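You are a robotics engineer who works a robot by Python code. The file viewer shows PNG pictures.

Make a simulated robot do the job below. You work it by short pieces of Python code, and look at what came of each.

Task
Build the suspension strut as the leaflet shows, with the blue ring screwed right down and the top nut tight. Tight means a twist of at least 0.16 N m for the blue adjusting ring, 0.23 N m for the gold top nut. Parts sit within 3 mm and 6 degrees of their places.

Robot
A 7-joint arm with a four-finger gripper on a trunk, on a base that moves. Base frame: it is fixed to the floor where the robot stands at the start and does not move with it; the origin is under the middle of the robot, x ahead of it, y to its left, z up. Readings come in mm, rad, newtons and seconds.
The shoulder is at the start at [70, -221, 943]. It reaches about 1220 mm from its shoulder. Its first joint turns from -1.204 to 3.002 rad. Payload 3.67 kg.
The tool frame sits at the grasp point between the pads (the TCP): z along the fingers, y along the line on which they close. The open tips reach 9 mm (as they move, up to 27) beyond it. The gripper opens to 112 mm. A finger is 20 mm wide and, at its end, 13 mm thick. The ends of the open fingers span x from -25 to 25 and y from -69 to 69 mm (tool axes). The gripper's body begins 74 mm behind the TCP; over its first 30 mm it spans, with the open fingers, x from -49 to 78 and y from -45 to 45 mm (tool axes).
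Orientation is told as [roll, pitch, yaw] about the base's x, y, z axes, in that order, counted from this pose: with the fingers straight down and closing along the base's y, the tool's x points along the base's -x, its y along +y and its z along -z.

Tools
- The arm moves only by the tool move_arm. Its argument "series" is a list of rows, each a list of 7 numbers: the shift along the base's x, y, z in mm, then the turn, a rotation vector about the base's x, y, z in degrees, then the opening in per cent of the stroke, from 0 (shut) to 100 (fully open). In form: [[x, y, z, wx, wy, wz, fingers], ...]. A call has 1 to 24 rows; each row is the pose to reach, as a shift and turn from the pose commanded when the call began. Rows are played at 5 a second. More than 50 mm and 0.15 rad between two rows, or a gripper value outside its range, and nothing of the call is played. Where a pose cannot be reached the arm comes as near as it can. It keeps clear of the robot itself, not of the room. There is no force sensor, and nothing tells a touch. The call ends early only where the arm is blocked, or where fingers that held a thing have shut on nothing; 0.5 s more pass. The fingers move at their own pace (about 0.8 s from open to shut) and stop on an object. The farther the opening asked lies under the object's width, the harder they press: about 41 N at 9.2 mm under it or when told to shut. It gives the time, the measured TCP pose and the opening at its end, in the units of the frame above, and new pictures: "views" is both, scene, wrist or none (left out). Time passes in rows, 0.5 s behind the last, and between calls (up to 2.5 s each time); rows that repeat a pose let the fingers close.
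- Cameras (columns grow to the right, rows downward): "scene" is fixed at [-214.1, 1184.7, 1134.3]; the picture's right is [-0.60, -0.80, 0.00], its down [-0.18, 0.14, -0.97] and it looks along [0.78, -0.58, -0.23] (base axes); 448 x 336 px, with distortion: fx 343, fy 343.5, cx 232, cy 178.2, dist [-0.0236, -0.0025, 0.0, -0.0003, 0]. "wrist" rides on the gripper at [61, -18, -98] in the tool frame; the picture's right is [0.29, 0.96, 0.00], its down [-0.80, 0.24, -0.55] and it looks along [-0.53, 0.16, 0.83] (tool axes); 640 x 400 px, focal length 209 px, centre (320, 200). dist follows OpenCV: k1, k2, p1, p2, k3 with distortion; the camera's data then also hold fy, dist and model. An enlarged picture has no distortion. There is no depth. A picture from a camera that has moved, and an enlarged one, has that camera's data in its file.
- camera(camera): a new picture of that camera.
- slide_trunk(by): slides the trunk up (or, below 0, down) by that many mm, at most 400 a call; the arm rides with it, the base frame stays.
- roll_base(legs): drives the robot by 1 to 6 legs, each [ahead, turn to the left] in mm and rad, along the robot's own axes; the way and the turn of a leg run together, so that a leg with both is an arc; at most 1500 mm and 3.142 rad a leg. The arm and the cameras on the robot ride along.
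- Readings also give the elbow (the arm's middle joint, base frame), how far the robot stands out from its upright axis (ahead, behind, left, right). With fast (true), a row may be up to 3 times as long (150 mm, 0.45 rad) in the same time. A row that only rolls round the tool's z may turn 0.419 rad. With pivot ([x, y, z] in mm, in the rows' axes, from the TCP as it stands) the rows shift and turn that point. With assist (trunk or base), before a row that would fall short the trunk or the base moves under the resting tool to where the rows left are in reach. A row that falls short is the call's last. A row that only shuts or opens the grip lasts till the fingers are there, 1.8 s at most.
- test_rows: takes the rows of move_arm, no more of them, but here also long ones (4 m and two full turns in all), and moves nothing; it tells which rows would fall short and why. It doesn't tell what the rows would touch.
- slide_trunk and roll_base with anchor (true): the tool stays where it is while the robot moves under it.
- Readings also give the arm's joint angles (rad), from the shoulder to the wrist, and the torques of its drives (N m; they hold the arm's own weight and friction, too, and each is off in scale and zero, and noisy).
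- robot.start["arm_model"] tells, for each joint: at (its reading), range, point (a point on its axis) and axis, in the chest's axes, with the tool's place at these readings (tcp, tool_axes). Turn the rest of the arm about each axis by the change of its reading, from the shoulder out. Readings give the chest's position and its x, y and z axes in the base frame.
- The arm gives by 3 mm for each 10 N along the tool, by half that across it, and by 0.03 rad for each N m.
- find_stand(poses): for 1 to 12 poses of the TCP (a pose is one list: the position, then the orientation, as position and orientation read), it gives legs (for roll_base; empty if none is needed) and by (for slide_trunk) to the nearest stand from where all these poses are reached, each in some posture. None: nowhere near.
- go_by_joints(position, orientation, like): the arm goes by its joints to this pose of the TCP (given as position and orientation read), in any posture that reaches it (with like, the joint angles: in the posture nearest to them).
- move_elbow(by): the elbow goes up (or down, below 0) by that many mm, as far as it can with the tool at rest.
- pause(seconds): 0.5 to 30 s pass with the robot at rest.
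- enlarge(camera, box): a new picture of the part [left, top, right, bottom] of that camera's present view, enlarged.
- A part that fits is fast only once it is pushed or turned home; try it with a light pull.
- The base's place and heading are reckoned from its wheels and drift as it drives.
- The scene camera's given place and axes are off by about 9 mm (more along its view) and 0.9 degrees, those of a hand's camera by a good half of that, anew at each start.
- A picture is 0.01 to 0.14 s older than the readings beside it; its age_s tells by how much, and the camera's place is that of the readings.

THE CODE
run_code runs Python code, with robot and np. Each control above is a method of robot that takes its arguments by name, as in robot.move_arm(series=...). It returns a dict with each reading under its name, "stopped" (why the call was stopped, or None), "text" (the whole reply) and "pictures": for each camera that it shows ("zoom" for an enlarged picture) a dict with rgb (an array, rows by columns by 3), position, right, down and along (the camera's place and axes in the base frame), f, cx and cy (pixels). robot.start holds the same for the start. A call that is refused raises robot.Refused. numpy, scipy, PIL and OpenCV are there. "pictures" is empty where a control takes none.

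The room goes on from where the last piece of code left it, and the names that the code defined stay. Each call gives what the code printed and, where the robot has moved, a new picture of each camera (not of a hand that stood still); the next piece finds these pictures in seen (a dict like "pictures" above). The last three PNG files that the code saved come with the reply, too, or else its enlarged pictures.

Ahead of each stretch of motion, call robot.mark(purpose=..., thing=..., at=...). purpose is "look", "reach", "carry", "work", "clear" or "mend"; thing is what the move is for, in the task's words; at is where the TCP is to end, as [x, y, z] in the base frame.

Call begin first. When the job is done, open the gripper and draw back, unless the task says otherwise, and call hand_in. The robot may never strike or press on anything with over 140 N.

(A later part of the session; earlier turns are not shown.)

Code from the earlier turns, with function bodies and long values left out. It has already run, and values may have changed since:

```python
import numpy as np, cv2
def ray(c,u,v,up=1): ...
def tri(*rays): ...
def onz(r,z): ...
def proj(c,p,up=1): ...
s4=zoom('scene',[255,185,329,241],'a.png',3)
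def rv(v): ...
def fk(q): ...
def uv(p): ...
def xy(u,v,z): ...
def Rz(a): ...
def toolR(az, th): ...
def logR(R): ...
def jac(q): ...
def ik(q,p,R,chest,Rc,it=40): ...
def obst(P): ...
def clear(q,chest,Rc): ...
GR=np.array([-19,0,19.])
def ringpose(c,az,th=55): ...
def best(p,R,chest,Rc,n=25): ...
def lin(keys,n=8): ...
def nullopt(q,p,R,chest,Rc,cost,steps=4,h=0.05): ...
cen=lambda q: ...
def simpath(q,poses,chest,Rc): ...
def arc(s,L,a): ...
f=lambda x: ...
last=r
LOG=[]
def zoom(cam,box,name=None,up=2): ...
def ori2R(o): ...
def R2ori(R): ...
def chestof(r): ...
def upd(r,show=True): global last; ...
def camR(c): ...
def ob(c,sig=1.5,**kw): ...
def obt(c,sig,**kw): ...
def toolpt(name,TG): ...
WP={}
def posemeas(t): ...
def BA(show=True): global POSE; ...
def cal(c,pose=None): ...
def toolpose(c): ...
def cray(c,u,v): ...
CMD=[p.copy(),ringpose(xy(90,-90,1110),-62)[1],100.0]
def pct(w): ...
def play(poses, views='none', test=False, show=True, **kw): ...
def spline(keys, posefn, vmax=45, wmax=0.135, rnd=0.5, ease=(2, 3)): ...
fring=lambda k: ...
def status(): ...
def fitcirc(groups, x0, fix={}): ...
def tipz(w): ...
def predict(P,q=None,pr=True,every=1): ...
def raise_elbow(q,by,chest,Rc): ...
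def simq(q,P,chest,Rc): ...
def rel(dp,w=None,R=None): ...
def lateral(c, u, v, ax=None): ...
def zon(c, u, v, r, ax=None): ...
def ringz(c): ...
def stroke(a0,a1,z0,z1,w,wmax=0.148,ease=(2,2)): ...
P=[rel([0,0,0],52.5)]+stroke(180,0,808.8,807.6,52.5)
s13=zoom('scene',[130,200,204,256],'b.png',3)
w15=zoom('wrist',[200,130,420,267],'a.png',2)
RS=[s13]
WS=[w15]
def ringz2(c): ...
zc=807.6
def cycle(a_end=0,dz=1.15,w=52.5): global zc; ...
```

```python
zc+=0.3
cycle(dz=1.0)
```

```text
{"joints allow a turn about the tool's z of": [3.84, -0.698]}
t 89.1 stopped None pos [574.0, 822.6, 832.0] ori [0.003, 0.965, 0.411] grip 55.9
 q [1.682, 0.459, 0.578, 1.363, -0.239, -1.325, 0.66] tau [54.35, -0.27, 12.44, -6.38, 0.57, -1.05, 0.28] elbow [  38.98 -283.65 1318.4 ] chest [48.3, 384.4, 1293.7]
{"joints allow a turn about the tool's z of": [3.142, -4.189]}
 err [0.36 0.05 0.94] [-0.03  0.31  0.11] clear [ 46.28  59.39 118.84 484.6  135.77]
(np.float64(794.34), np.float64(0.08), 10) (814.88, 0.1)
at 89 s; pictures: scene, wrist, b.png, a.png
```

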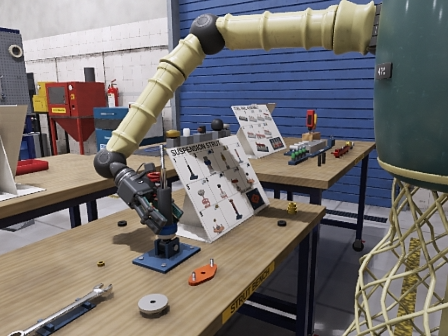

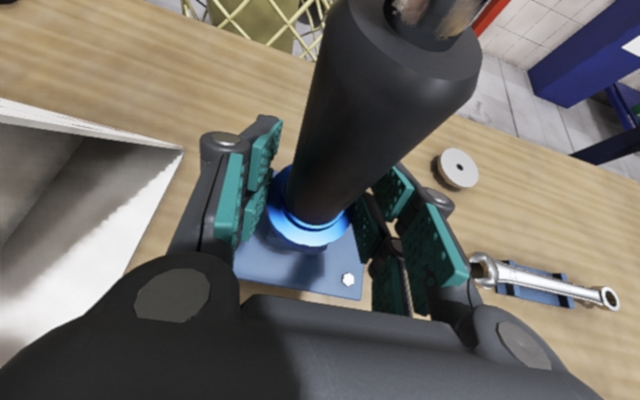

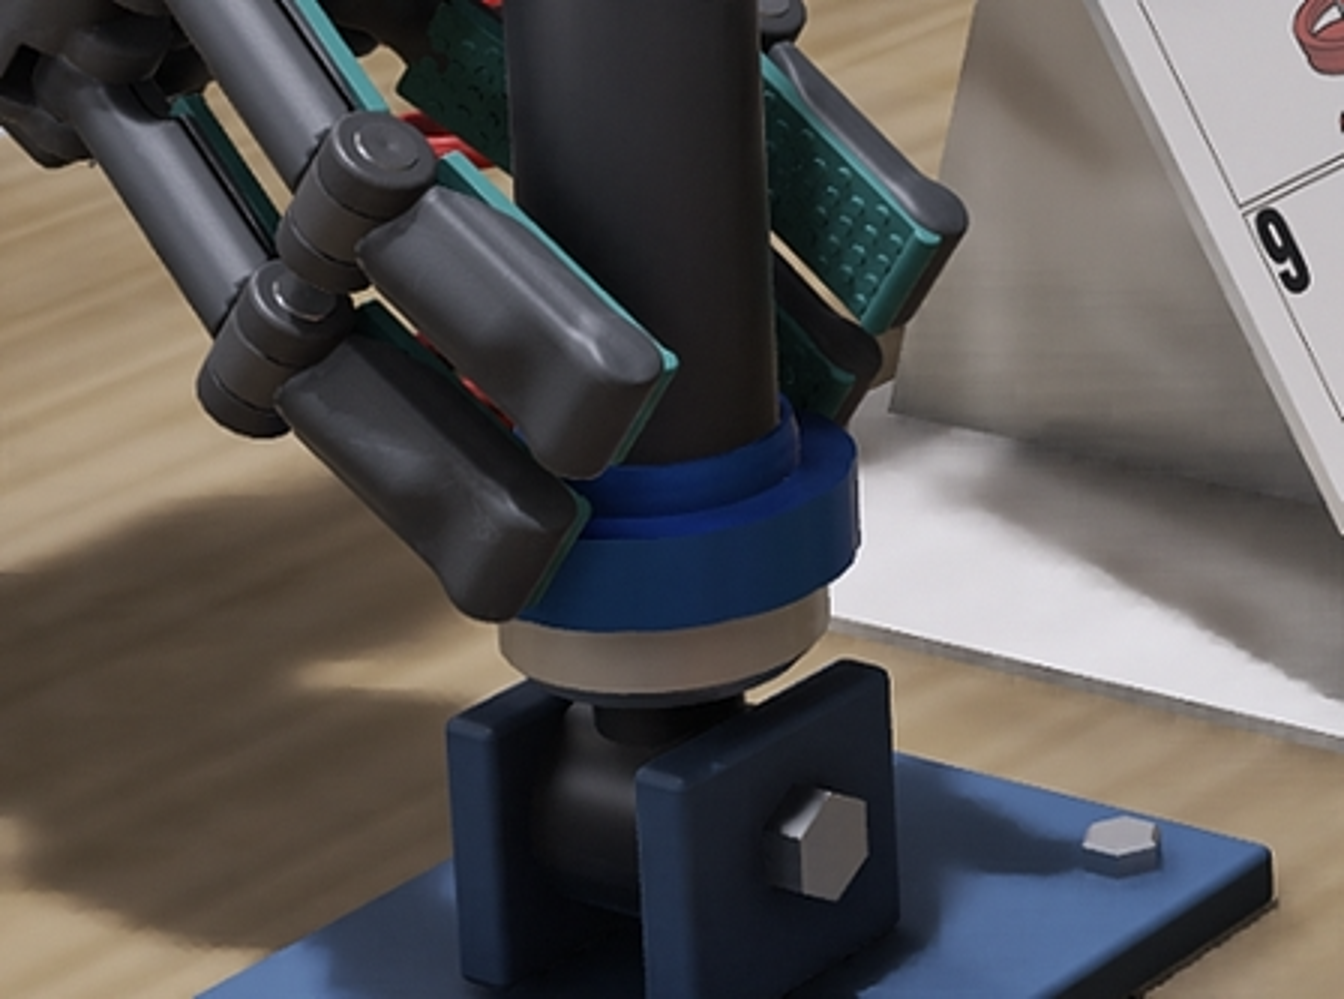

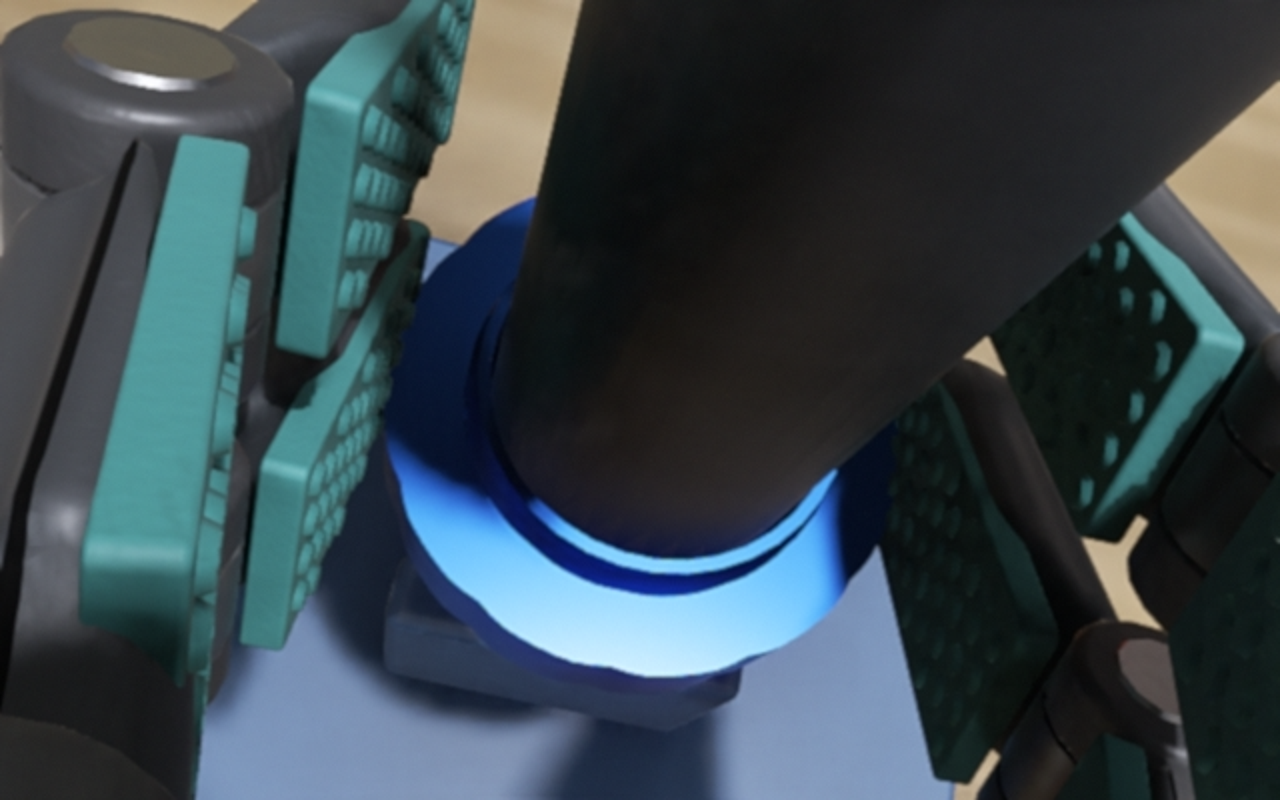

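```python
P=[rel([0,0,0],68)]+stroke(0,194,zc,zc,68,wmax=0.149,ease=(1,1));print(len(P))
chest,Rc=chestof(last);print(simq(np.array(last['joint angles']),P,chest,Rc)[1]);play(P,test=True)
play(P);status()
wA=zoom('wrist',[200,130,420,267],'c.png',2)
P=[rel([0,0,0],52.5)]+stroke(194,0,zc,zc-0.9,52.5,wmax=0.149,ease=(1,1));zc-=0.9
play(P);status()
RS.append(zoom('scene',[130,200,204,256],'b.png',3));WS.append(zoom('wrist',[200,130,420,267],'a.png',2))
print(ringz(RS[-1]),ringz2(RS[-1]))
```

```text
24
e0.000 j5:0.20 c[ 46.  44. 120.] q[ 1.92 -0.17  0.13  2.15 -2.66 -1.2   0.07]
every row is in reach
t 94.6 stopped None pos [567.0, 818.4, 829.9] ori [0.001, 0.962, -2.491] grip 67.8
 q [1.913, -0.154, 0.136, 2.149, -2.663, -1.21, 0.047] tau [44.93, 3.57, 2.06, 0.04, 0.02, -1.85, 0.14] elbow [ -98.4   -19.14 1429.9 ] chest [48.1, 384.6, 1293.6]
{"joints allow a turn about the tool's z of": [3.665, -0.524]}
 err [ 1.36  0.53 -1.16] [ 0.05 -0.11 -0.07] clear [125.48  55.78 283.2  509.91 136.54]
t 100.2 stopped None pos [574.8, 823.0, 831.3] ori [0.006, 0.962, 0.414] grip 57.9
 q [1.695, 0.45, 0.559, 1.37, -0.223, -1.316, 0.649] tau [55.25, -1.53, 14.4, -4.7, 1.47, -1.75, 0.07] elbow [  39.46 -281.03 1320.1 ] chest [48.9, 383.5, 1292.3]
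{"joints allow a turn about the tool's z of": [3.142, -4.189]}
 err [1.16 0.45 1.14] [0.13 0.19 0.14] clear [ 47.96  58.38 120.38 484.87 136.73]
(np.float64(793.27), np.float64(0.06), 10) (813.81, 0.06)
at 100 s; pictures: scene, wrist, c.png, b.png, a.png
```

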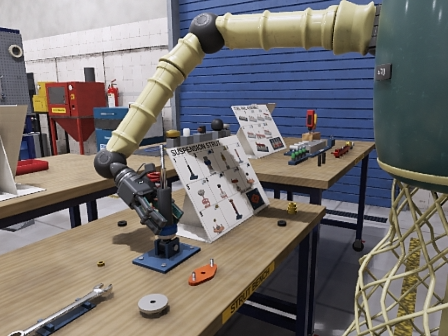

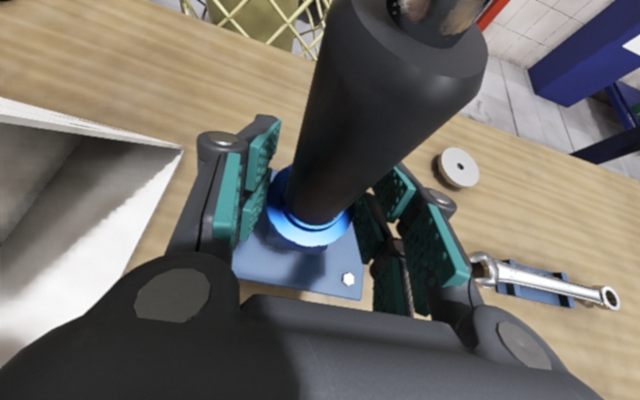

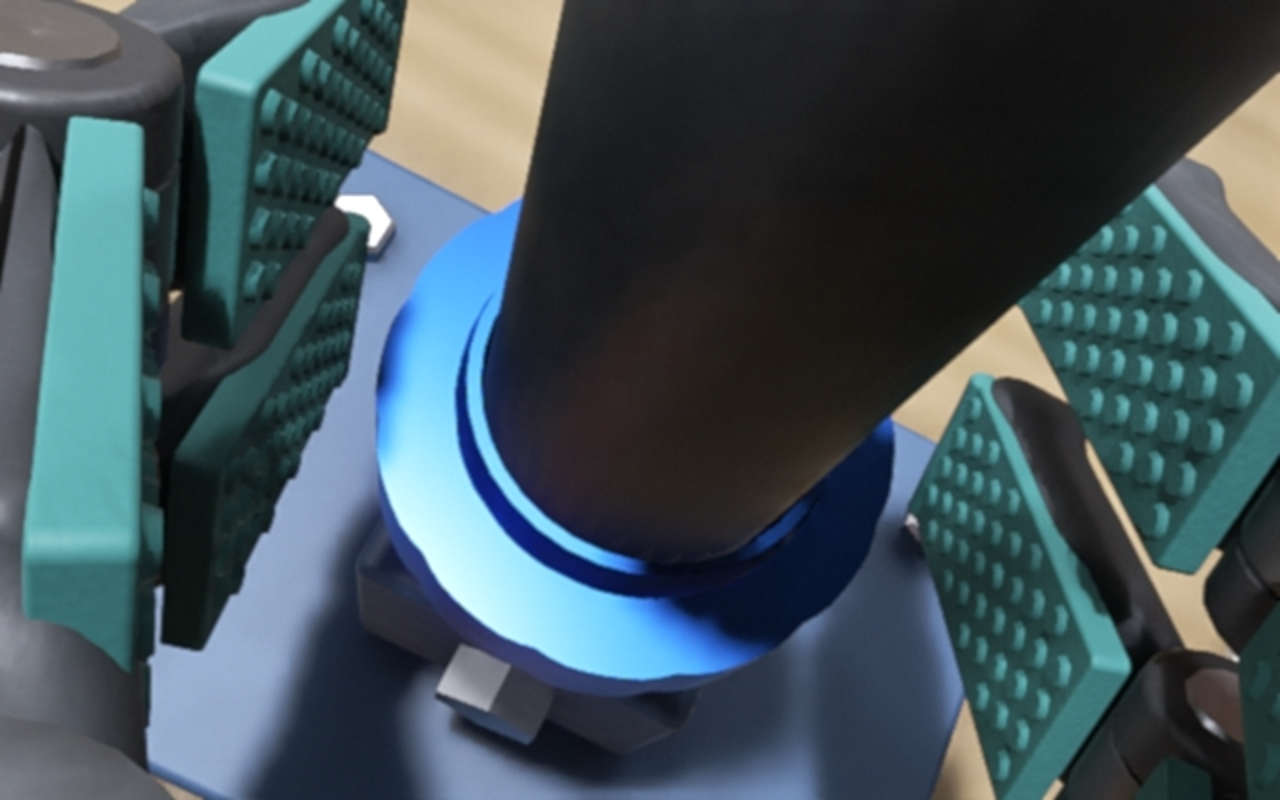

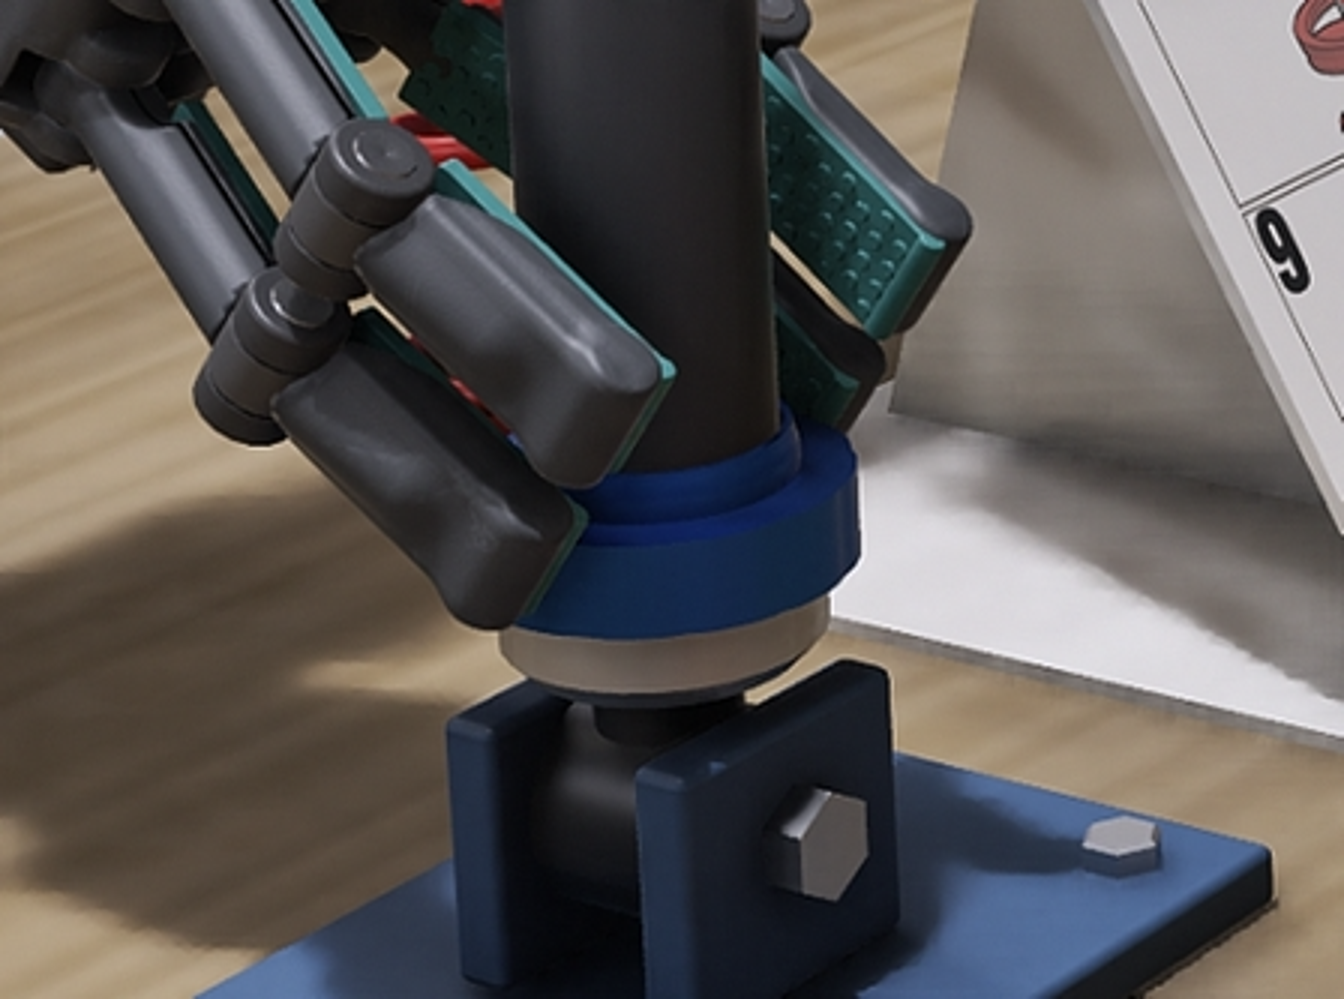

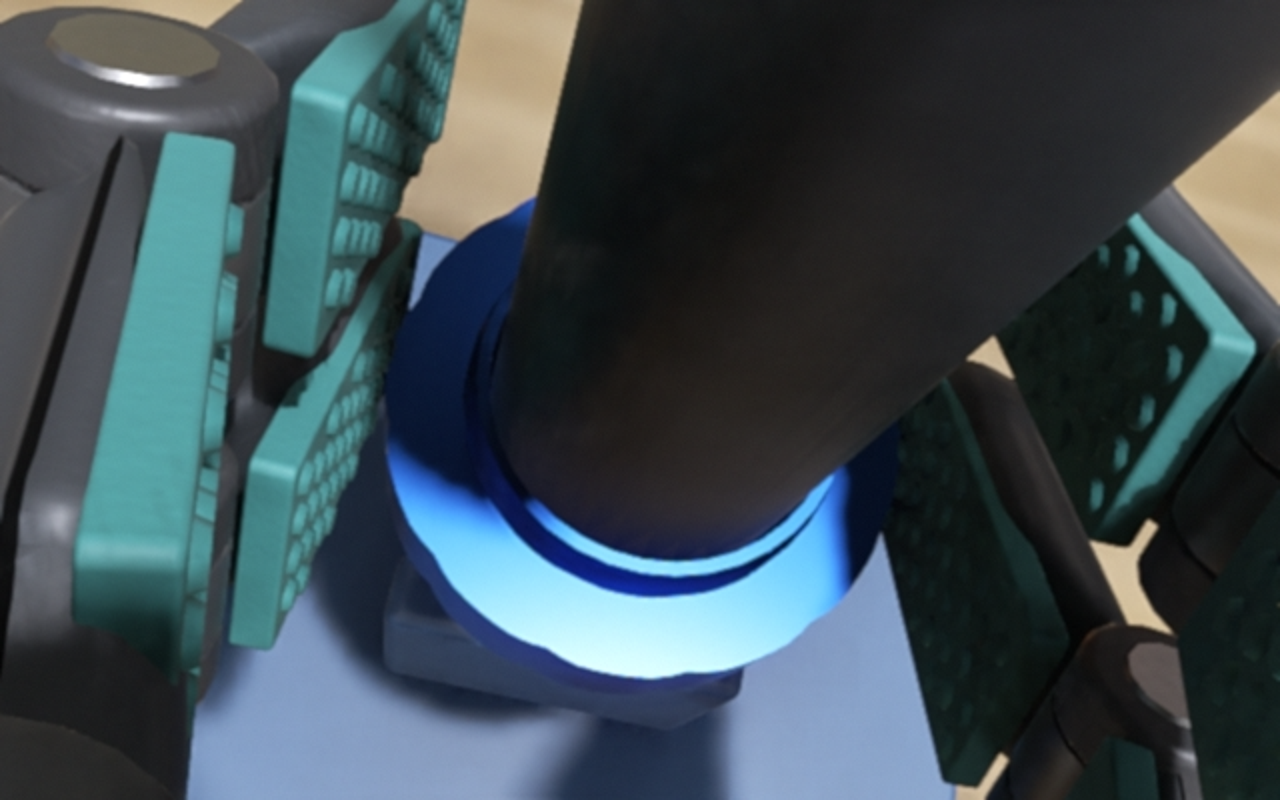

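```python
P=[rel([0,0,0],68)]+stroke(0,105,zc,zc,68);play(P);status()
wA=zoom('wrist',[200,130,420,267],'c.png',2)
P=[rel([0,0,0],52.5)]+stroke(105,58,zc,zc,52.5,wmax=0.12)
play(P);status()
RS.append(zoom('scene',[130,200,204,256],'b.png',3));WS.append(zoom('wrist',[200,130,420,267],'a.png',2))
print(ringz(RS[-1]),ringz2(RS[-1]))
```

```text
t 104.3 stopped None pos [566.3, 825.5, 830.1] ori [0.002, 0.961, 2.235] grip 68.1
 q [1.791, -0.014, 0.445, 1.571, -1.201, -1.449, -0.061] tau [53.23, 2.13, 8.69, -6.44, -0.12, -1.76, 0.15] elbow [ -48.85  -61.6  1376.2 ] chest [47.4, 383.7, 1292.8]
{"joints allow a turn about the tool's z of": [2.967, -2.967]}
 err [-0.16  1.14 -0.06] [-0.09  0.01 -0.34] clear [203.67  57.73 311.26 509.43 137.07]
t 106.7 stopped None pos [570.0, 825.2, 830.9] ori [0.01, 0.962, 1.427] grip 57.7
 q [1.7, 0.147, 0.503, 1.311, -0.709, -1.587, 0.18] tau [56.53, 0.49, 11.96, -9.02, 0.37, -0.75, 0.2] elbow [  -6.61 -131.4  1328.1 ] chest [47.5, 383.4, 1292.7]
{"joints allow a turn about the tool's z of": [3.316, -3.316]}
 err [-0.06 -0.11  0.74] [-0.07  0.34 -0.01] clear [158.63  44.19 251.45 506.7  135.63]
numpy/_core/fromnumeric.py:3860: RuntimeWarning: Mean of empty slice.
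  return _methods._mean(a, axis=axis, dtype=dtype,
numpy/_core/_methods.py:144: RuntimeWarning: invalid value encountered in scalar divide
  ret = ret.dtype.type(ret / rcount)
numpy/_core/_methods.py:222: RuntimeWarning: Degrees of freedom <= 0 for slice
  ret = _var(a, axis=axis, dtype=dtype, out=out, ddof=ddof,
numpy/_core/_methods.py:180: RuntimeWarning: invalid value encountered in divide
  arrmean = um.true_divide(arrmean, div, out=arrmean,
numpy/_core/_methods.py:214: RuntimeWarning: invalid value encountered in scalar divide
  ret = ret.dtype.type(ret / rcount)
(np.float64(793.12), np.float64(0.07), 9) (nan, nan)
at 107 s; pictures: scene, wrist, c.png, b.png, a.png
```

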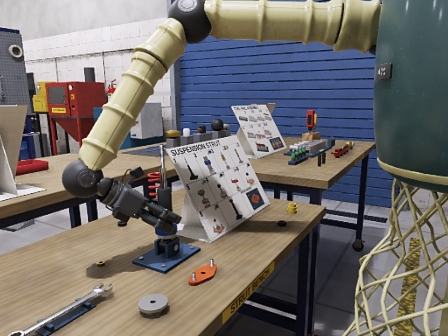

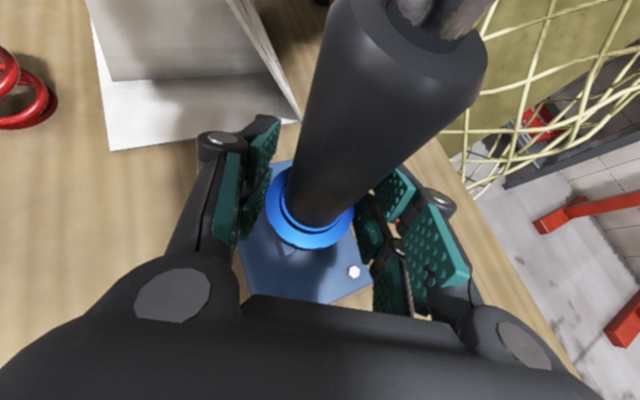

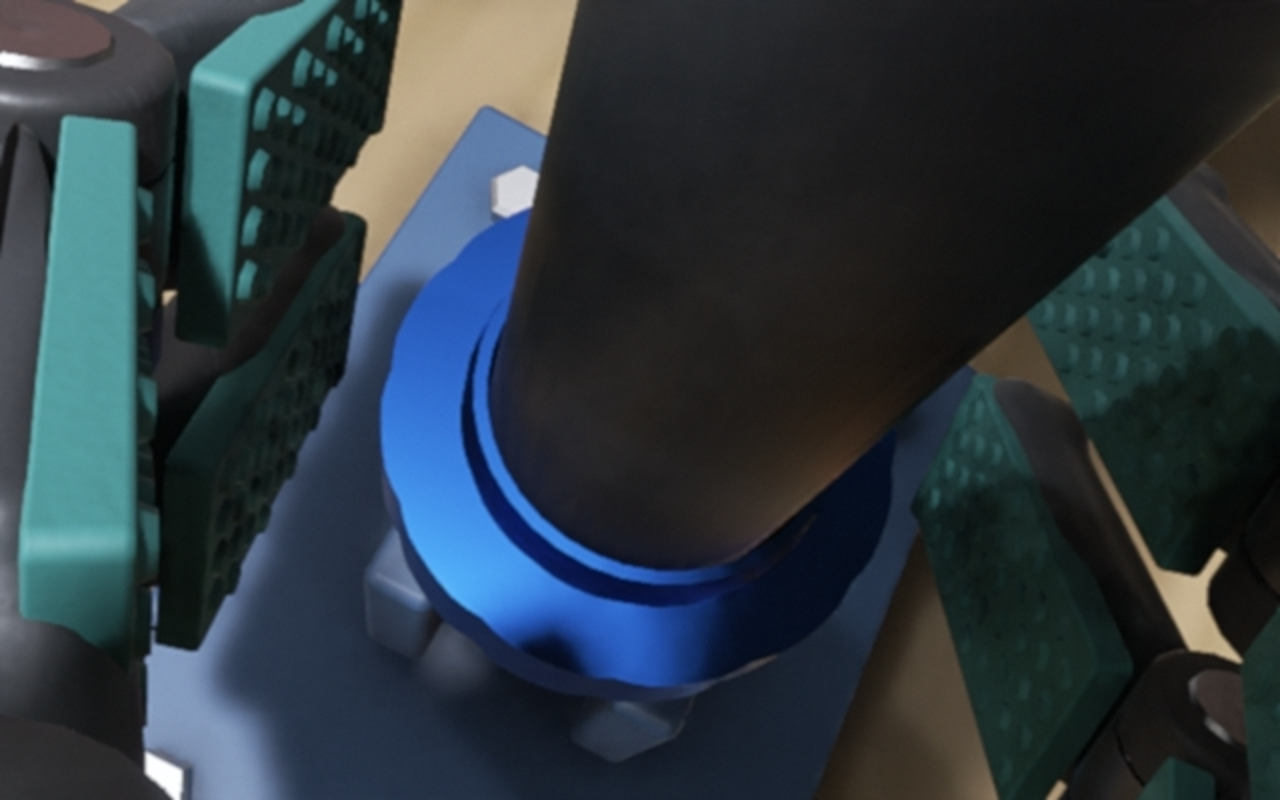

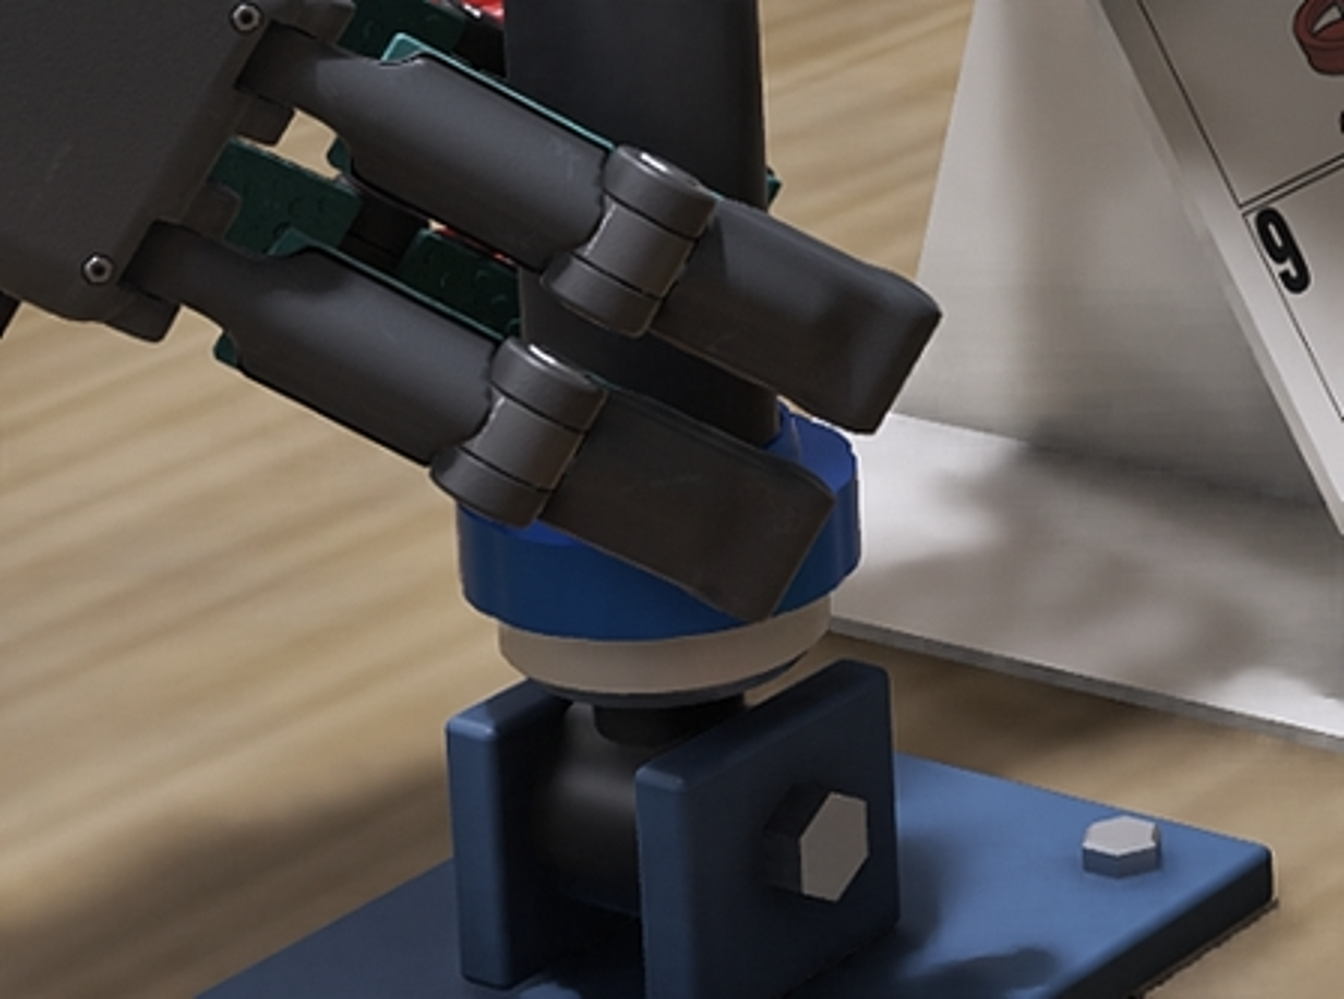

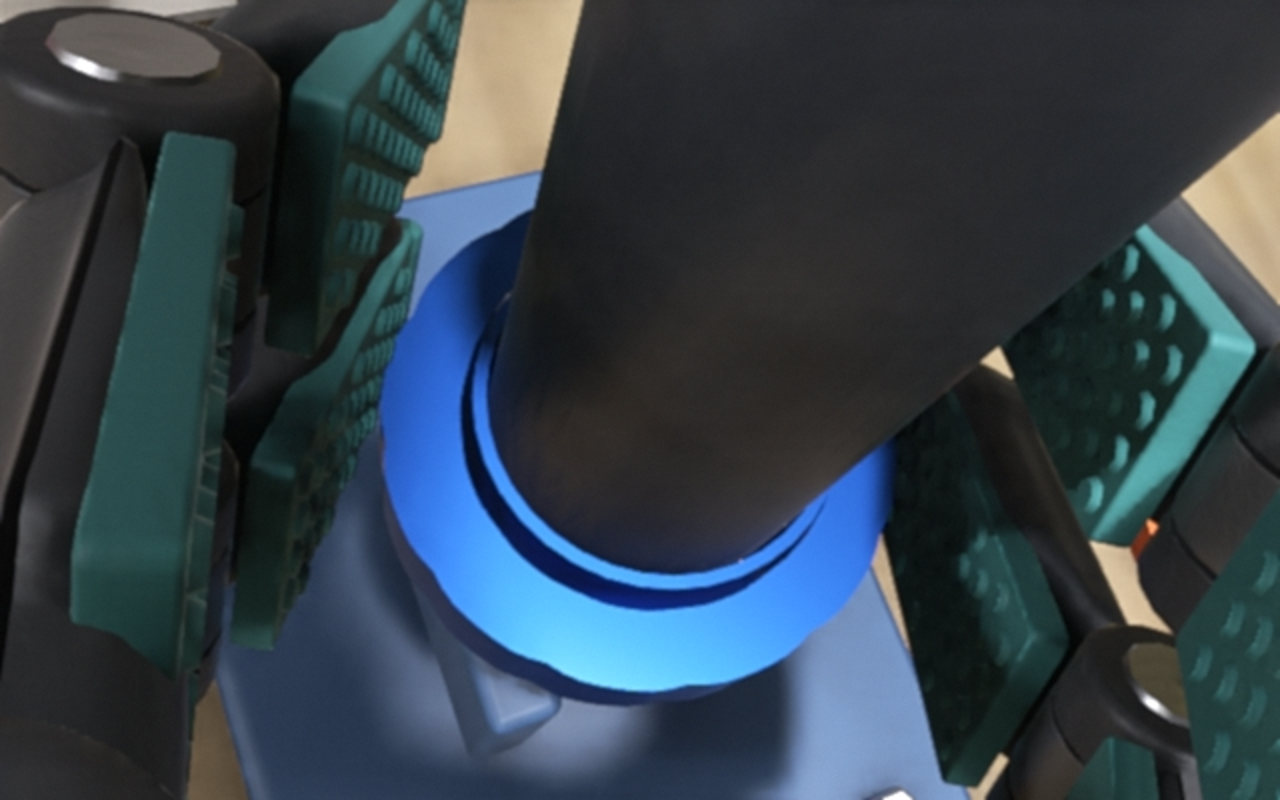

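```python
P=stroke(58,38,zc,zc,49,wmax=0.12)
play(P);status()
RS.append(zoom('scene',[130,200,204,256],'b.png',3));WS.append(zoom('wrist',[200,130,420,267],'a.png',2))
print(ringz(RS[-1]))
for L in LOG[-14:]:
    chest,Rc=chestof(L);p,R,pts,axs=fk(np.array(L['joint angles']));A=(Rc@axs[4:].T).T
    M=np.linalg.solve(A,np.array(L['joint torques'][4:]))
    print(L['t'],M,np.degrees(logR(ori2R(L['orientation'])@L['cmd'][1].T)),L['grip_width'])
```

```text
t 108.1 stopped None pos [572.6, 827.2, 830.4] ori [0.01, 0.953, 1.092] grip 57.3
 q [1.684, 0.237, 0.531, 1.278, -0.536, -1.555, 0.337] tau [53.89, 1.32, 10.15, -5.53, 1.46, -2.11, 0.46] elbow [   9.34 -173.22 1318.2 ] chest [47.6, 384.0, 1293.0]
{"joints allow a turn about the tool's z of": [3.316, -3.665]}
 err [1.01 2.41 0.24] [0.51 0.1  0.8 ] clear [120.48  57.04 218.36 502.04 137.04]
(np.float64(793.16), np.float64(0.07), 7)
45.9 [-1.18  1.42  0.48] [0.27 0.12 0.11] 55.8
51.3 [ 0.8  -1.53 -0.02] [-0.15 -0.07  0.11] 67.9
56.7 [-0.64  0.86 -0.04] [ 0.08  0.23 -0.16] 56.1
62.2 [ 0.78 -1.43  0.12] [-0.08  0.02 -0.04] 68.5
67.5 [-0.77  1.03 -0.06] [0.19 0.15 0.09] 55.9
72.9 [ 0.73 -1.59 -0.07] [-0.17 -0.02 -0.01] 67.8
78.2 [-0.99  1.61  0.11] [0.17 0.27 0.1 ] 56.0
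83.7 [ 0.87 -1.49 -0.06] [-0.03  0.23 -0.14] 67.6
89.1 [-0.79  0.91  0.04] [-0.03  0.31  0.11] 55.9
94.6 [ 1.26 -1.36  0.02] [ 0.05 -0.11 -0.07] 67.8
100.2 [-0.89  2.12 -0.14] [0.13 0.19 0.14] 57.9
104.3 [-1.3  -1.2  -0.06] [-0.09  0.01 -0.34] 68.1
106.7 [-0.8   0.09 -0.3 ] [-0.07  0.34 -0.01] 57.7
108.1 [-2.18  1.17 -0.8 ] [0.51 0.1  0.8 ] 57.3
at 108 s; pictures: scene, wrist, b.png, a.png
```

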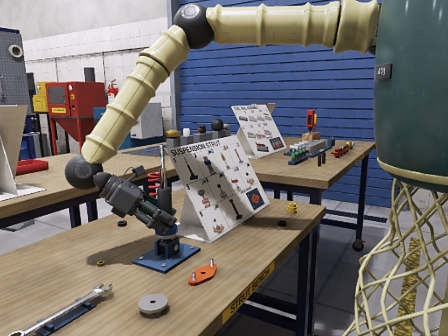

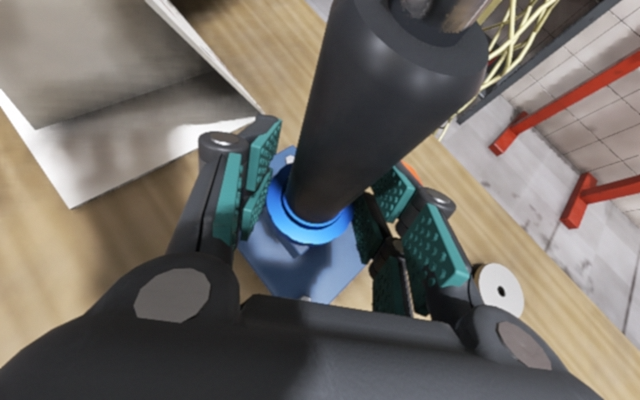

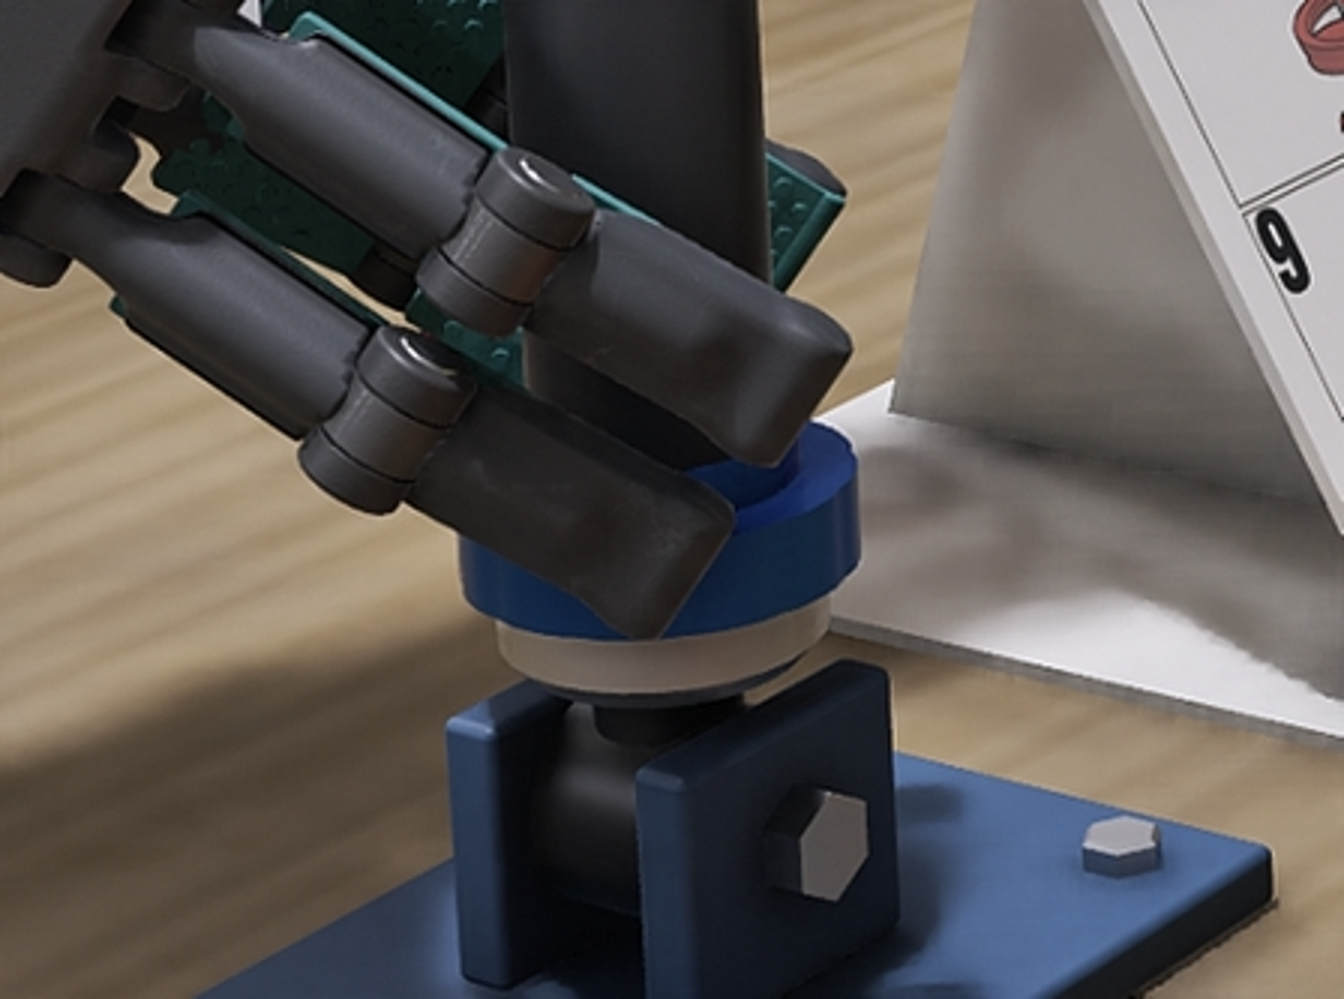

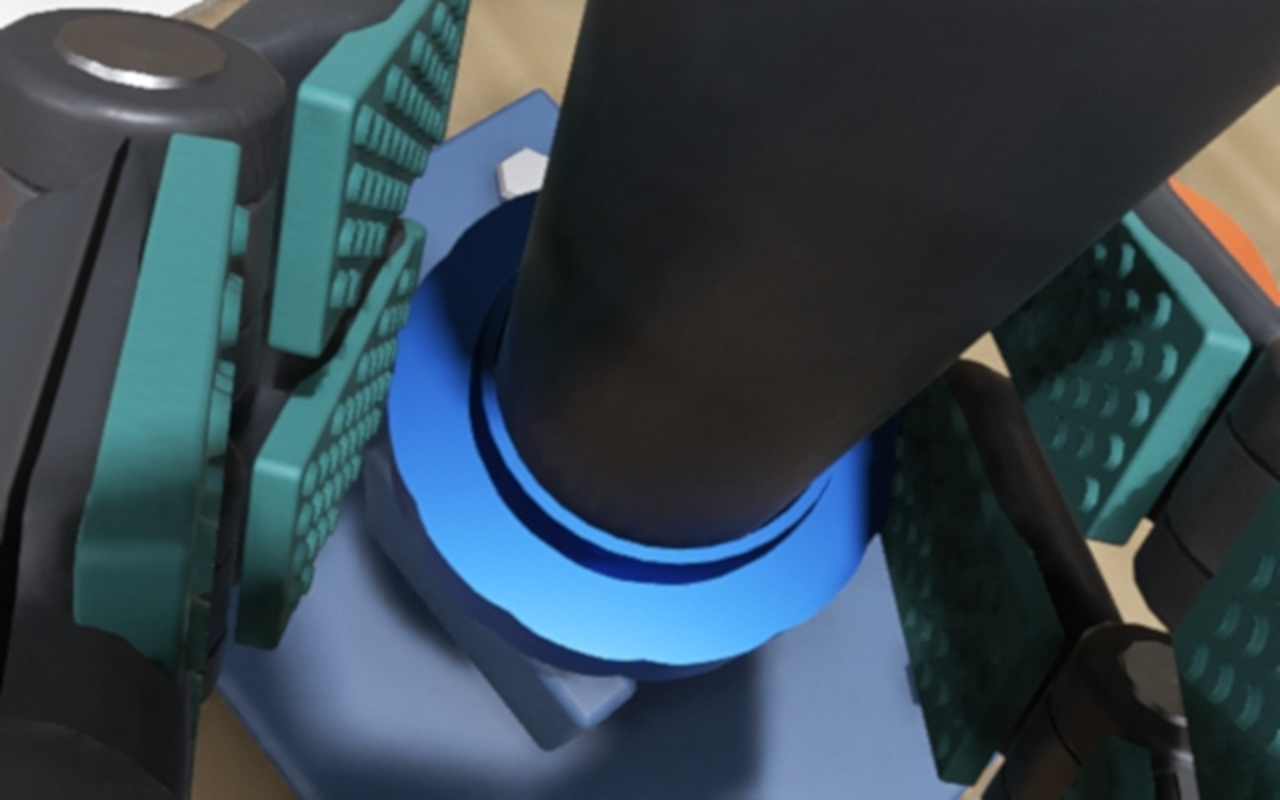

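```python
ftcp=lambda k:(xy(*k[:3]),toolR(k[3],k[4]))
def handpts(w):
    t=tipz(w);y=w/2
    P=[[sx*x,sy*yy,z] for sx in(-1,1) for x in (5,15,25) for sy in(-1,1) for yy,z in((y,t),(y+13,t),(y,t-25),(y,t-50),(y+22,t-50))]
    P+=[[x,yy,z] for x in(-49,-25,0,30) for yy in(-40,-20,0,20,40) for z in(-74,-130)]+[[x,yy,z] for x in(50,78) for yy in(-32,-18,-4) for z in(-92,-125)]
    return np.array(P,float)
def handclear(P):
    C=np.array([obst(p+handpts(g*1.12)@R.T).min(0) for p,R,g in P]);return C.min(0).round(),C.argmin(0)
def check(P):
    chest,Rc=chestof(last);print(len(P),simq(np.array(last['joint angles']),P,chest,Rc)[1],'hand',handclear(P))
    st=int(np.ceil(len(P)/24));play(P[::-1][::st][::-1],test=True)
Y=uv(WP['yellow'])
k0=np.array([*uv(CMD[0]),38,55,72])
P=[rel([0,0,0],72)]+spline([k0,k0+[35,27,40,0,0,0],[k0[0]+35,k0[1]+27,1130,36,50,66],[-50,-300,1020,0,8,50],[Y[0]+5,Y[1]+3,830,-10,0,46],[Y[0],Y[1],800,-10,0,44]],ftcp,rnd=[0.3,0.2,0.4,0.3],wmax=0.145)
check(P)
```

```text
24 e0.000 j4:0.07 c[118.  57. 216.] q[ 2.72  1.16 -0.77  2.39 -2.45 -0.53  1.97] hand (array([ 74.,  25., 194.,  94.,  48.]), array([ 0,  0,  1, 23, 23]))
every row is in reach
at 108 s; pictures: scene, wrist
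```

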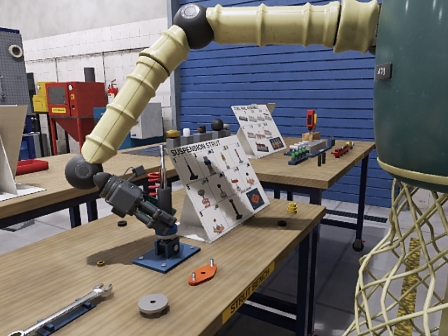

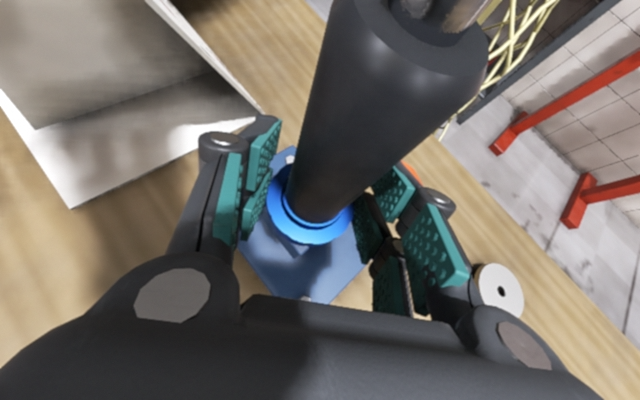

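```python
SP=uv([828.0,720.9,886.5]);SE=uv(WP['seat']);BA_=uv(WP['bushA']);BB=uv(WP['bushB']);MO=uv(WP['mount']);NU=uv(WP['nut'])
def plan(A,ay):
    return [('toY',[k0,k0+[35,27,40,0,0,0],[k0[0]+35,k0[1]+27,1130,36,50,66],[-20,-300,1030,ay,8,50],[Y[0]+15,Y[1]+3,820,ay,0,46],[Y[0],Y[1],772,ay,0,44]]),
    ('Y',[[Y[0],Y[1],772,ay,0,44],[Y[0]+10,Y[1],820,ay,0,44],[-20,-250,1100,A,0,44],[0,0,1090,A,0,44],[0,0,962,A,0,44]]),
    ('toS',[[0,0,962,A,0,44],[0,0,1090,A,0,44],[*SP[:2],1090,A,0,70],[*SP[:2],900,A,0,70]]),
    ('S',[[*SP[:2],900,A,0,70],[*SP[:2],1230,A,0,70],[0,0,1220,A,0,70],[0,0,985,A,0,70]]),
    ('toSe',[[0,0,985,A,0,70],[0,0,1090,A,0,70],[*SE[:2],1050,A,0,70],[*SE[:2],755,A,0,70]]),
    ('Se',[[*SE[:2],755,A,0,70],[*SE[:2],1080,A,0,70],[0,0,1080,A,0,70],[0,0,1000,A,0,70]]),
    ('toA',[[0,0,1000,A,0,70],[0,0,1080,A,0,70],[-40,-200,1030,ay,0,44],[BA_[0]+10,BA_[1],800,ay,0,44],[*BA_[:2],750,ay,0,44]]),
    ('A',[[*BA_[:2],750,ay,0,44],[BA_[0]+10,BA_[1],800,ay,0,44],[-20,-200,1080,A,0,44],[0,0,1070,A,0,44],[0,0,1010,A,0,44]]),
    ('toM',[[0,0,1010,A,0,44],[0,0,1080,A,0,70],[*MO[:2],1060,np.sign(A)*90,0,70],[*MO[:2],750,np.sign(A)*90,0,70]]),
    ('M',[[*MO[:2],750,np.sign(A)*90,0,70],[*MO[:2],1080,np.sign(A)*90,0,70],[0,0,1070,np.sign(A)*90,0,70],[0,0,1020,np.sign(A)*90,0,70]]),
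    ('toB',[[0,0,1020,np.sign(A)*90,0,70],[0,0,1090,np.sign(A)*90,0,70],[*BB[:2],1070,A,0,44],[*BB[:2],750,A,0,44]]),
    ('B',[[*BB[:2],750,A,0,44],[*BB[:2],1080,A,0,44],[0,0,1070,A,0,44],[0,0,1030,A,0,44]]),
    ('toN',[[0,0,1030,A,0,44],[0,0,1080,A,0,44],[*NU[:2],1060,131,0,30],[*NU[:2],750,131,0,30]]),
    ('N',[[*NU[:2],750,131,0,30],[*NU[:2],1080,131,0,30],[0,0,1070,131,0,30],[0,0,1040,131,0,30]])]
chest,Rc=chestof(last)
for dz in (0,95):
  for A,ay in ((-49,-20),(131,50)):
    q=np.array(last['joint angles']);print(dz,A)
    for nm,keys in plan(A,ay):
        if nm=='toY': keys=[np.array(k)+[0,0,dz*(i<2),0,0,0] for i,k in enumerate(keys)]
        P=spline(keys,ftcp,rnd=0.3);q,s=simq(q,P,chest+[0,0,dz],Rc);print('  ',nm,s,handclear(P)[0][:3])
```

```text
0 -49
   toY e0.000 j4:0.10 c[130.  70. 221.] q[ 1.8   0.36 -0.6   2.35 -0.83  0.72  1.09] [ 78.  26. 194.]
   Y e0.000 j4:0.05 c[148.  16. 273.] q[ 2.31  0.13  0.2   2.   -0.64 -0.4   2.04] [ 81.   3. 222.]
   toS e0.000 j1:0.45 c[60. 37. 62.] q[ 2.18  0.54  0.08  1.7  -0.76 -0.55  1.67] [21. 13. -1.]
   S e0.000 j1:0.27 c[70. 39. 84.] q[ 2.35  0.14  0.21  2.01 -0.62 -0.43  2.02] [32. 25. -1.]
   toSe e0.000 j2:0.08 c[177.  60. 300.] q[ 1.93 -0.33  0.25  1.68 -0.51 -0.26  2.28] [128.  25. 244.]
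   Se e0.000 j2:0.09 c[173.  54. 296.] q[ 2.38  0.15  0.22  2.02 -0.62 -0.46  2.02] [125.  25. 242.]
   toA e0.000 j4:0.05 c[141.  75. 278.] q[ 1.69 -0.07 -0.47  2.39 -0.68  0.81  1.41] [ 88.  12. 209.]
   A e0.000 j4:0.04 c[149.  64. 285.] q[ 2.37  0.24  0.29  2.02 -0.8  -0.53  2.16] [ 87.  13. 208.]
   toM e0.000 j2:0.10 c[178.  85. 316.] q[ 1.97 -0.3   0.1   1.99 -0.45  0.05  2.88] [136.  16. 252.]
   M e0.000 j2:0.11 c[186.  74. 309.] q[ 2.42  0.13  0.2   2.02 -0.53 -0.47  2.66] [116.  18. 225.]
   toB e0.000 j7:0.35 c[90. 96. 40.] q[ 1.73  0.5   0.38  1.23 -0.79 -0.66  1.63] [77. 25. 40.]
   B e0.000 j4:0.49 c[102.  84.  40.] q[ 2.39  0.27  0.31  2.03 -0.81 -0.58  2.18] [72. 13. 40.]
   toN e0.000 j4:0.48 c[ 97.  41. 208.] q[ 1.6   0.39  0.82  1.36 -1.35 -0.85 -0.86] [143.  13. 230.]
   N e0.000 j4:0.48 c[109.  51. 219.] q[ 2.11  0.7   0.82  2.03 -1.34 -1.07 -0.63] [139.   6. 230.]
0 131
   toY e0.000 j1:0.05 c[130.  70. 221.] q[ 2.9   1.3  -0.9   2.35 -2.39 -0.63  0.78] [ 71.  26. 188.]
   Y e0.000 j4:0.05 c[148.  16. 273.] q[ 2.25  0.34  0.37  2.   -1.07 -0.58 -0.77] [ 75.   3. 222.]
   toS e0.000 j4:0.49 c[60. 37. 62.] q[ 2.13  0.72  0.28  1.7  -1.09 -0.71 -1.27] [34. 13. -1.]
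   S e0.000 j1:0.34 c[70. 39. 84.] q[ 2.29  0.34  0.37  2.01 -1.02 -0.59 -0.81] [34. 25. -1.]
   toSe e0.000 j2:0.21 c[177.  60. 300.] q[ 1.88 -0.19  0.38  1.68 -0.98 -0.37 -0.49] [128.  25. 244.]
   Se e0.000 j2:0.23 c[173.  54. 296.] q[ 2.31  0.35  0.38  2.02 -1.01 -0.62 -0.82] [125.  25. 242.]
   toA e0.000 j4:0.05 c[141.  75. 278.] q[ 1.77  0.09 -0.38  2.39 -0.58  0.7  -0.03] [ 80.  15. 201.]
   A e0.000 j4:0.04 c[149.  64. 285.] q[ 2.32  0.37  0.4   2.02 -1.01 -0.65 -0.81] [ 80.  13. 208.]
   toM e0.000 j2:0.08 c[178.  85. 316.] q[ 1.97 -0.32  0.09  1.99 -0.79  0.06  0.1 ] [134.  16. 252.]
   M e0.000 j2:0.10 c[186.  74. 309.] q[ 2.38  0.27  0.31  2.02 -0.83 -0.57 -0.24] [116.  18. 225.]
   toB e0.000 j4:0.49 c[88. 96. 40.] q[ 1.7   0.56  0.5   1.23 -0.95 -0.72 -1.43] [77. 25. 40.]
   B e0.000 j4:0.49 c[100.  84.  40.] q[ 2.34  0.41  0.44  2.03 -1.03 -0.71 -0.8 ] [72. 13. 40.]
   toN e0.000 j4:0.49 c[135.  49. 238.] q[ 1.73  0.22  0.5   1.36 -1.   -0.65 -0.98] [143.  13. 230.]
   N e0.000 j4:0.48 c[146.  60. 248.] q[ 2.35  0.42  0.45  2.03 -1.02 -0.73 -0.81] [139.   6. 230.]
95 -49
   toY e0.000 j4:0.21 c[140.  74. 244.] q[ 1.61  0.4  -0.46  2.19 -0.71  0.72  1.06] [ 78.  26. 198.]
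   Y e0.000 j4:0.13 c[148.  16. 273.] q[ 2.15  0.01  0.11  1.94 -0.42 -0.23  1.86] [ 81.   3. 222.]
   toS e0.000 j2:0.42 c[60. 37. 62.] q[ 2.    0.45  0.03  1.62 -0.56 -0.4   1.52] [21. 13. -1.]
   S e0.000 j1:0.38 c[70. 39. 84.] q[ 2.19  0.02  0.12  1.96 -0.42 -0.26  1.86] [32. 25. -1.]
   toSe e0.000 j2:0.00 c[177.  60. 300.] q[ 1.76 -0.4   0.13  1.54 -0.29 -0.2   2.1 ] [128.  25. 244.]
   Se e0.000 j2:0.01 c[173.  54. 296.] q[ 2.22  0.02  0.12  1.97 -0.42 -0.28  1.86] [125.  25. 242.]
   toA e0.000 j4:0.16 c[141.  75. 278.] q[ 1.56  0.03 -0.36  2.22 -0.55  0.74  1.29] [ 88.  12. 209.]
   A e0.000 j4:0.15 c[149.  64. 285.] q[ 2.24  0.04  0.14  1.98 -0.48 -0.3   1.91] [ 87.  13. 208.]
   toM e0.000 j2:0.10 c[178.  83. 316.] q[ 1.78 -0.3   0.06  1.85 -0.04  0.08  2.46] [136.  16. 252.]
   M e0.000 j2:0.10 c[186.  74. 309.] q[ 2.27 -0.03  0.08  1.98 -0.15 -0.28  2.33] [116.  18. 225.]
   toB e0.000 j2:0.37 c[93. 96. 40.] q[ 1.58  0.38  0.26  1.06 -0.5  -0.58  1.45] [77. 25. 40.]
   B e0.000 j2:0.46 c[105.  84.  40.] q[ 2.27  0.06  0.15  1.99 -0.49 -0.33  1.91] [72. 13. 40.]
   toN e0.000 j2:0.47 c[121.  45. 228.] q[ 1.49  0.29  0.71  1.21 -1.26 -0.73 -0.93] [143.  13. 230.]
   N e0.000 j4:0.51 c[134.  58. 239.] q[ 2.08  0.57  0.63  2.   -1.37 -0.83 -0.6 ] [139.   6. 230.]
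95 131
   toY e0.000 j4:0.20 c[141.  73. 244.] q[ 2.31  1.45 -0.37  2.19 -2.5  -0.64  0.82] [ 71.  26. 188.]
   Y e0.000 j2:0.05 c[148.  16. 273.] q[ 2.15 -0.29 -0.12  1.94 -2.23  0.32  0.69] [ 75.   3. 222.]
   toS e0.000 j2:0.05 c[60. 37. 62.] q[ 1.94  0.08 -0.35  1.62 -2.4   0.44  0.5 ] [34. 13. -1.]
   S e0.000 j2:0.00 c[70. 39. 84.] q[ 2.19 -0.29 -0.12  1.96 -2.27  0.35  0.72] [34. 25. -1.]
   toSe e0.045 j2:0.00 c[177.  60. 300.] q[ 1.77 -0.4   0.06  1.58 -2.86  0.17  1.53] [128.  25. 244.]
   Se e0.044 j2:0.00 c[173.  54. 296.] q[ 2.23 -0.13  0.01  1.97 -2.86  0.27  1.23] [125.  25. 242.]
   toA e0.000 j5:0.00 c[141.  75. 278.] q[ 1.67  0.85  0.11  2.22 -2.83 -0.61  1.71] [ 80.  15. 201.]
   A e0.000 j5:0.00 c[149.  64. 285.] q[ 2.25 -0.16 -0.01  1.98 -2.76  0.29  1.14] [ 80.  13. 208.]
   toM e0.000 j2:0.05 c[178.  78. 316.] q[ 1.77 -0.21  0.13  1.85 -2.36 -0.12  1.57] [134.  16. 252.]
   M e0.000 j2:0.02 c[186.  74. 309.] q[ 2.26 -0.26 -0.09  1.98 -2.41  0.36  1.56] [116.  18. 225.]
   toB e0.000 j5:0.01 c[88. 96. 40.] q[ 1.59  0.15 -0.17  1.06 -2.83  0.55  0.98] [77. 25. 40.]
   B e0.000 j5:0.00 c[100.  84.  40.] q[ 2.29 -0.17 -0.02  1.99 -2.72  0.32  1.11] [72. 13. 40.]
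   toN e0.000 j5:0.13 c[189.  64. 251.] q[ 1.64 -0.23 -0.16  1.21 -2.73  0.46  1.24] [143.  13. 230.]
   N e0.000 j5:0.13 c[194.  73. 251.] q[ 2.31 -0.18 -0.03  2.   -2.71  0.33  1.1 ] [139.   6. 230.]
at 108 s; pictures: none, as the robot has not moved
```

```python
yc=WP['yellow']
print([lateral(s4,u,v,yc) for u,v in((611,360),(742,360),(600,410),(749,410),(588,465),(757,465))],[zon(s4,675,v,r,yc) for v,r in((350,12.7),(397,12.7),(403,14.5),(455,14.5),(461,16.5),(515,16.5))])
ay=-20
P=[rel([0,0,0],72)]+spline([k0,k0+[35,27,40,0,0,0],[k0[0]+35,k0[1]+27,1130,36,50,66],[-20,-300,1030,ay,8,50],[Y[0]+15,Y[1]+5,835,ay,0,46],[Y[0],Y[1],798,ay,0,44]],ftcp,rnd=[0.3,0.22,0.35,0.3],wmax=0.145)
check(P)
```

```text
[array([-13.06, 747.85]), array([ 13.23, 749.19]), array([-14.95, 737.03]), array([ 15.01, 738.61]), array([-17.02, 725.09]), array([ 17.04, 726.94])] [754.62, 744.69, 744.01, 732.98, 732.38, 720.9]
25 e0.000 j4:0.09 c[118.  57. 216.] q[ 1.85  0.35 -0.64  2.39 -0.87  0.71  1.11] hand (array([ 74.,  25., 194.,  92.,  46.]), array([ 0,  0,  1, 24, 24]))
every row is in reach
at 108 s; pictures: scene, wrist
```

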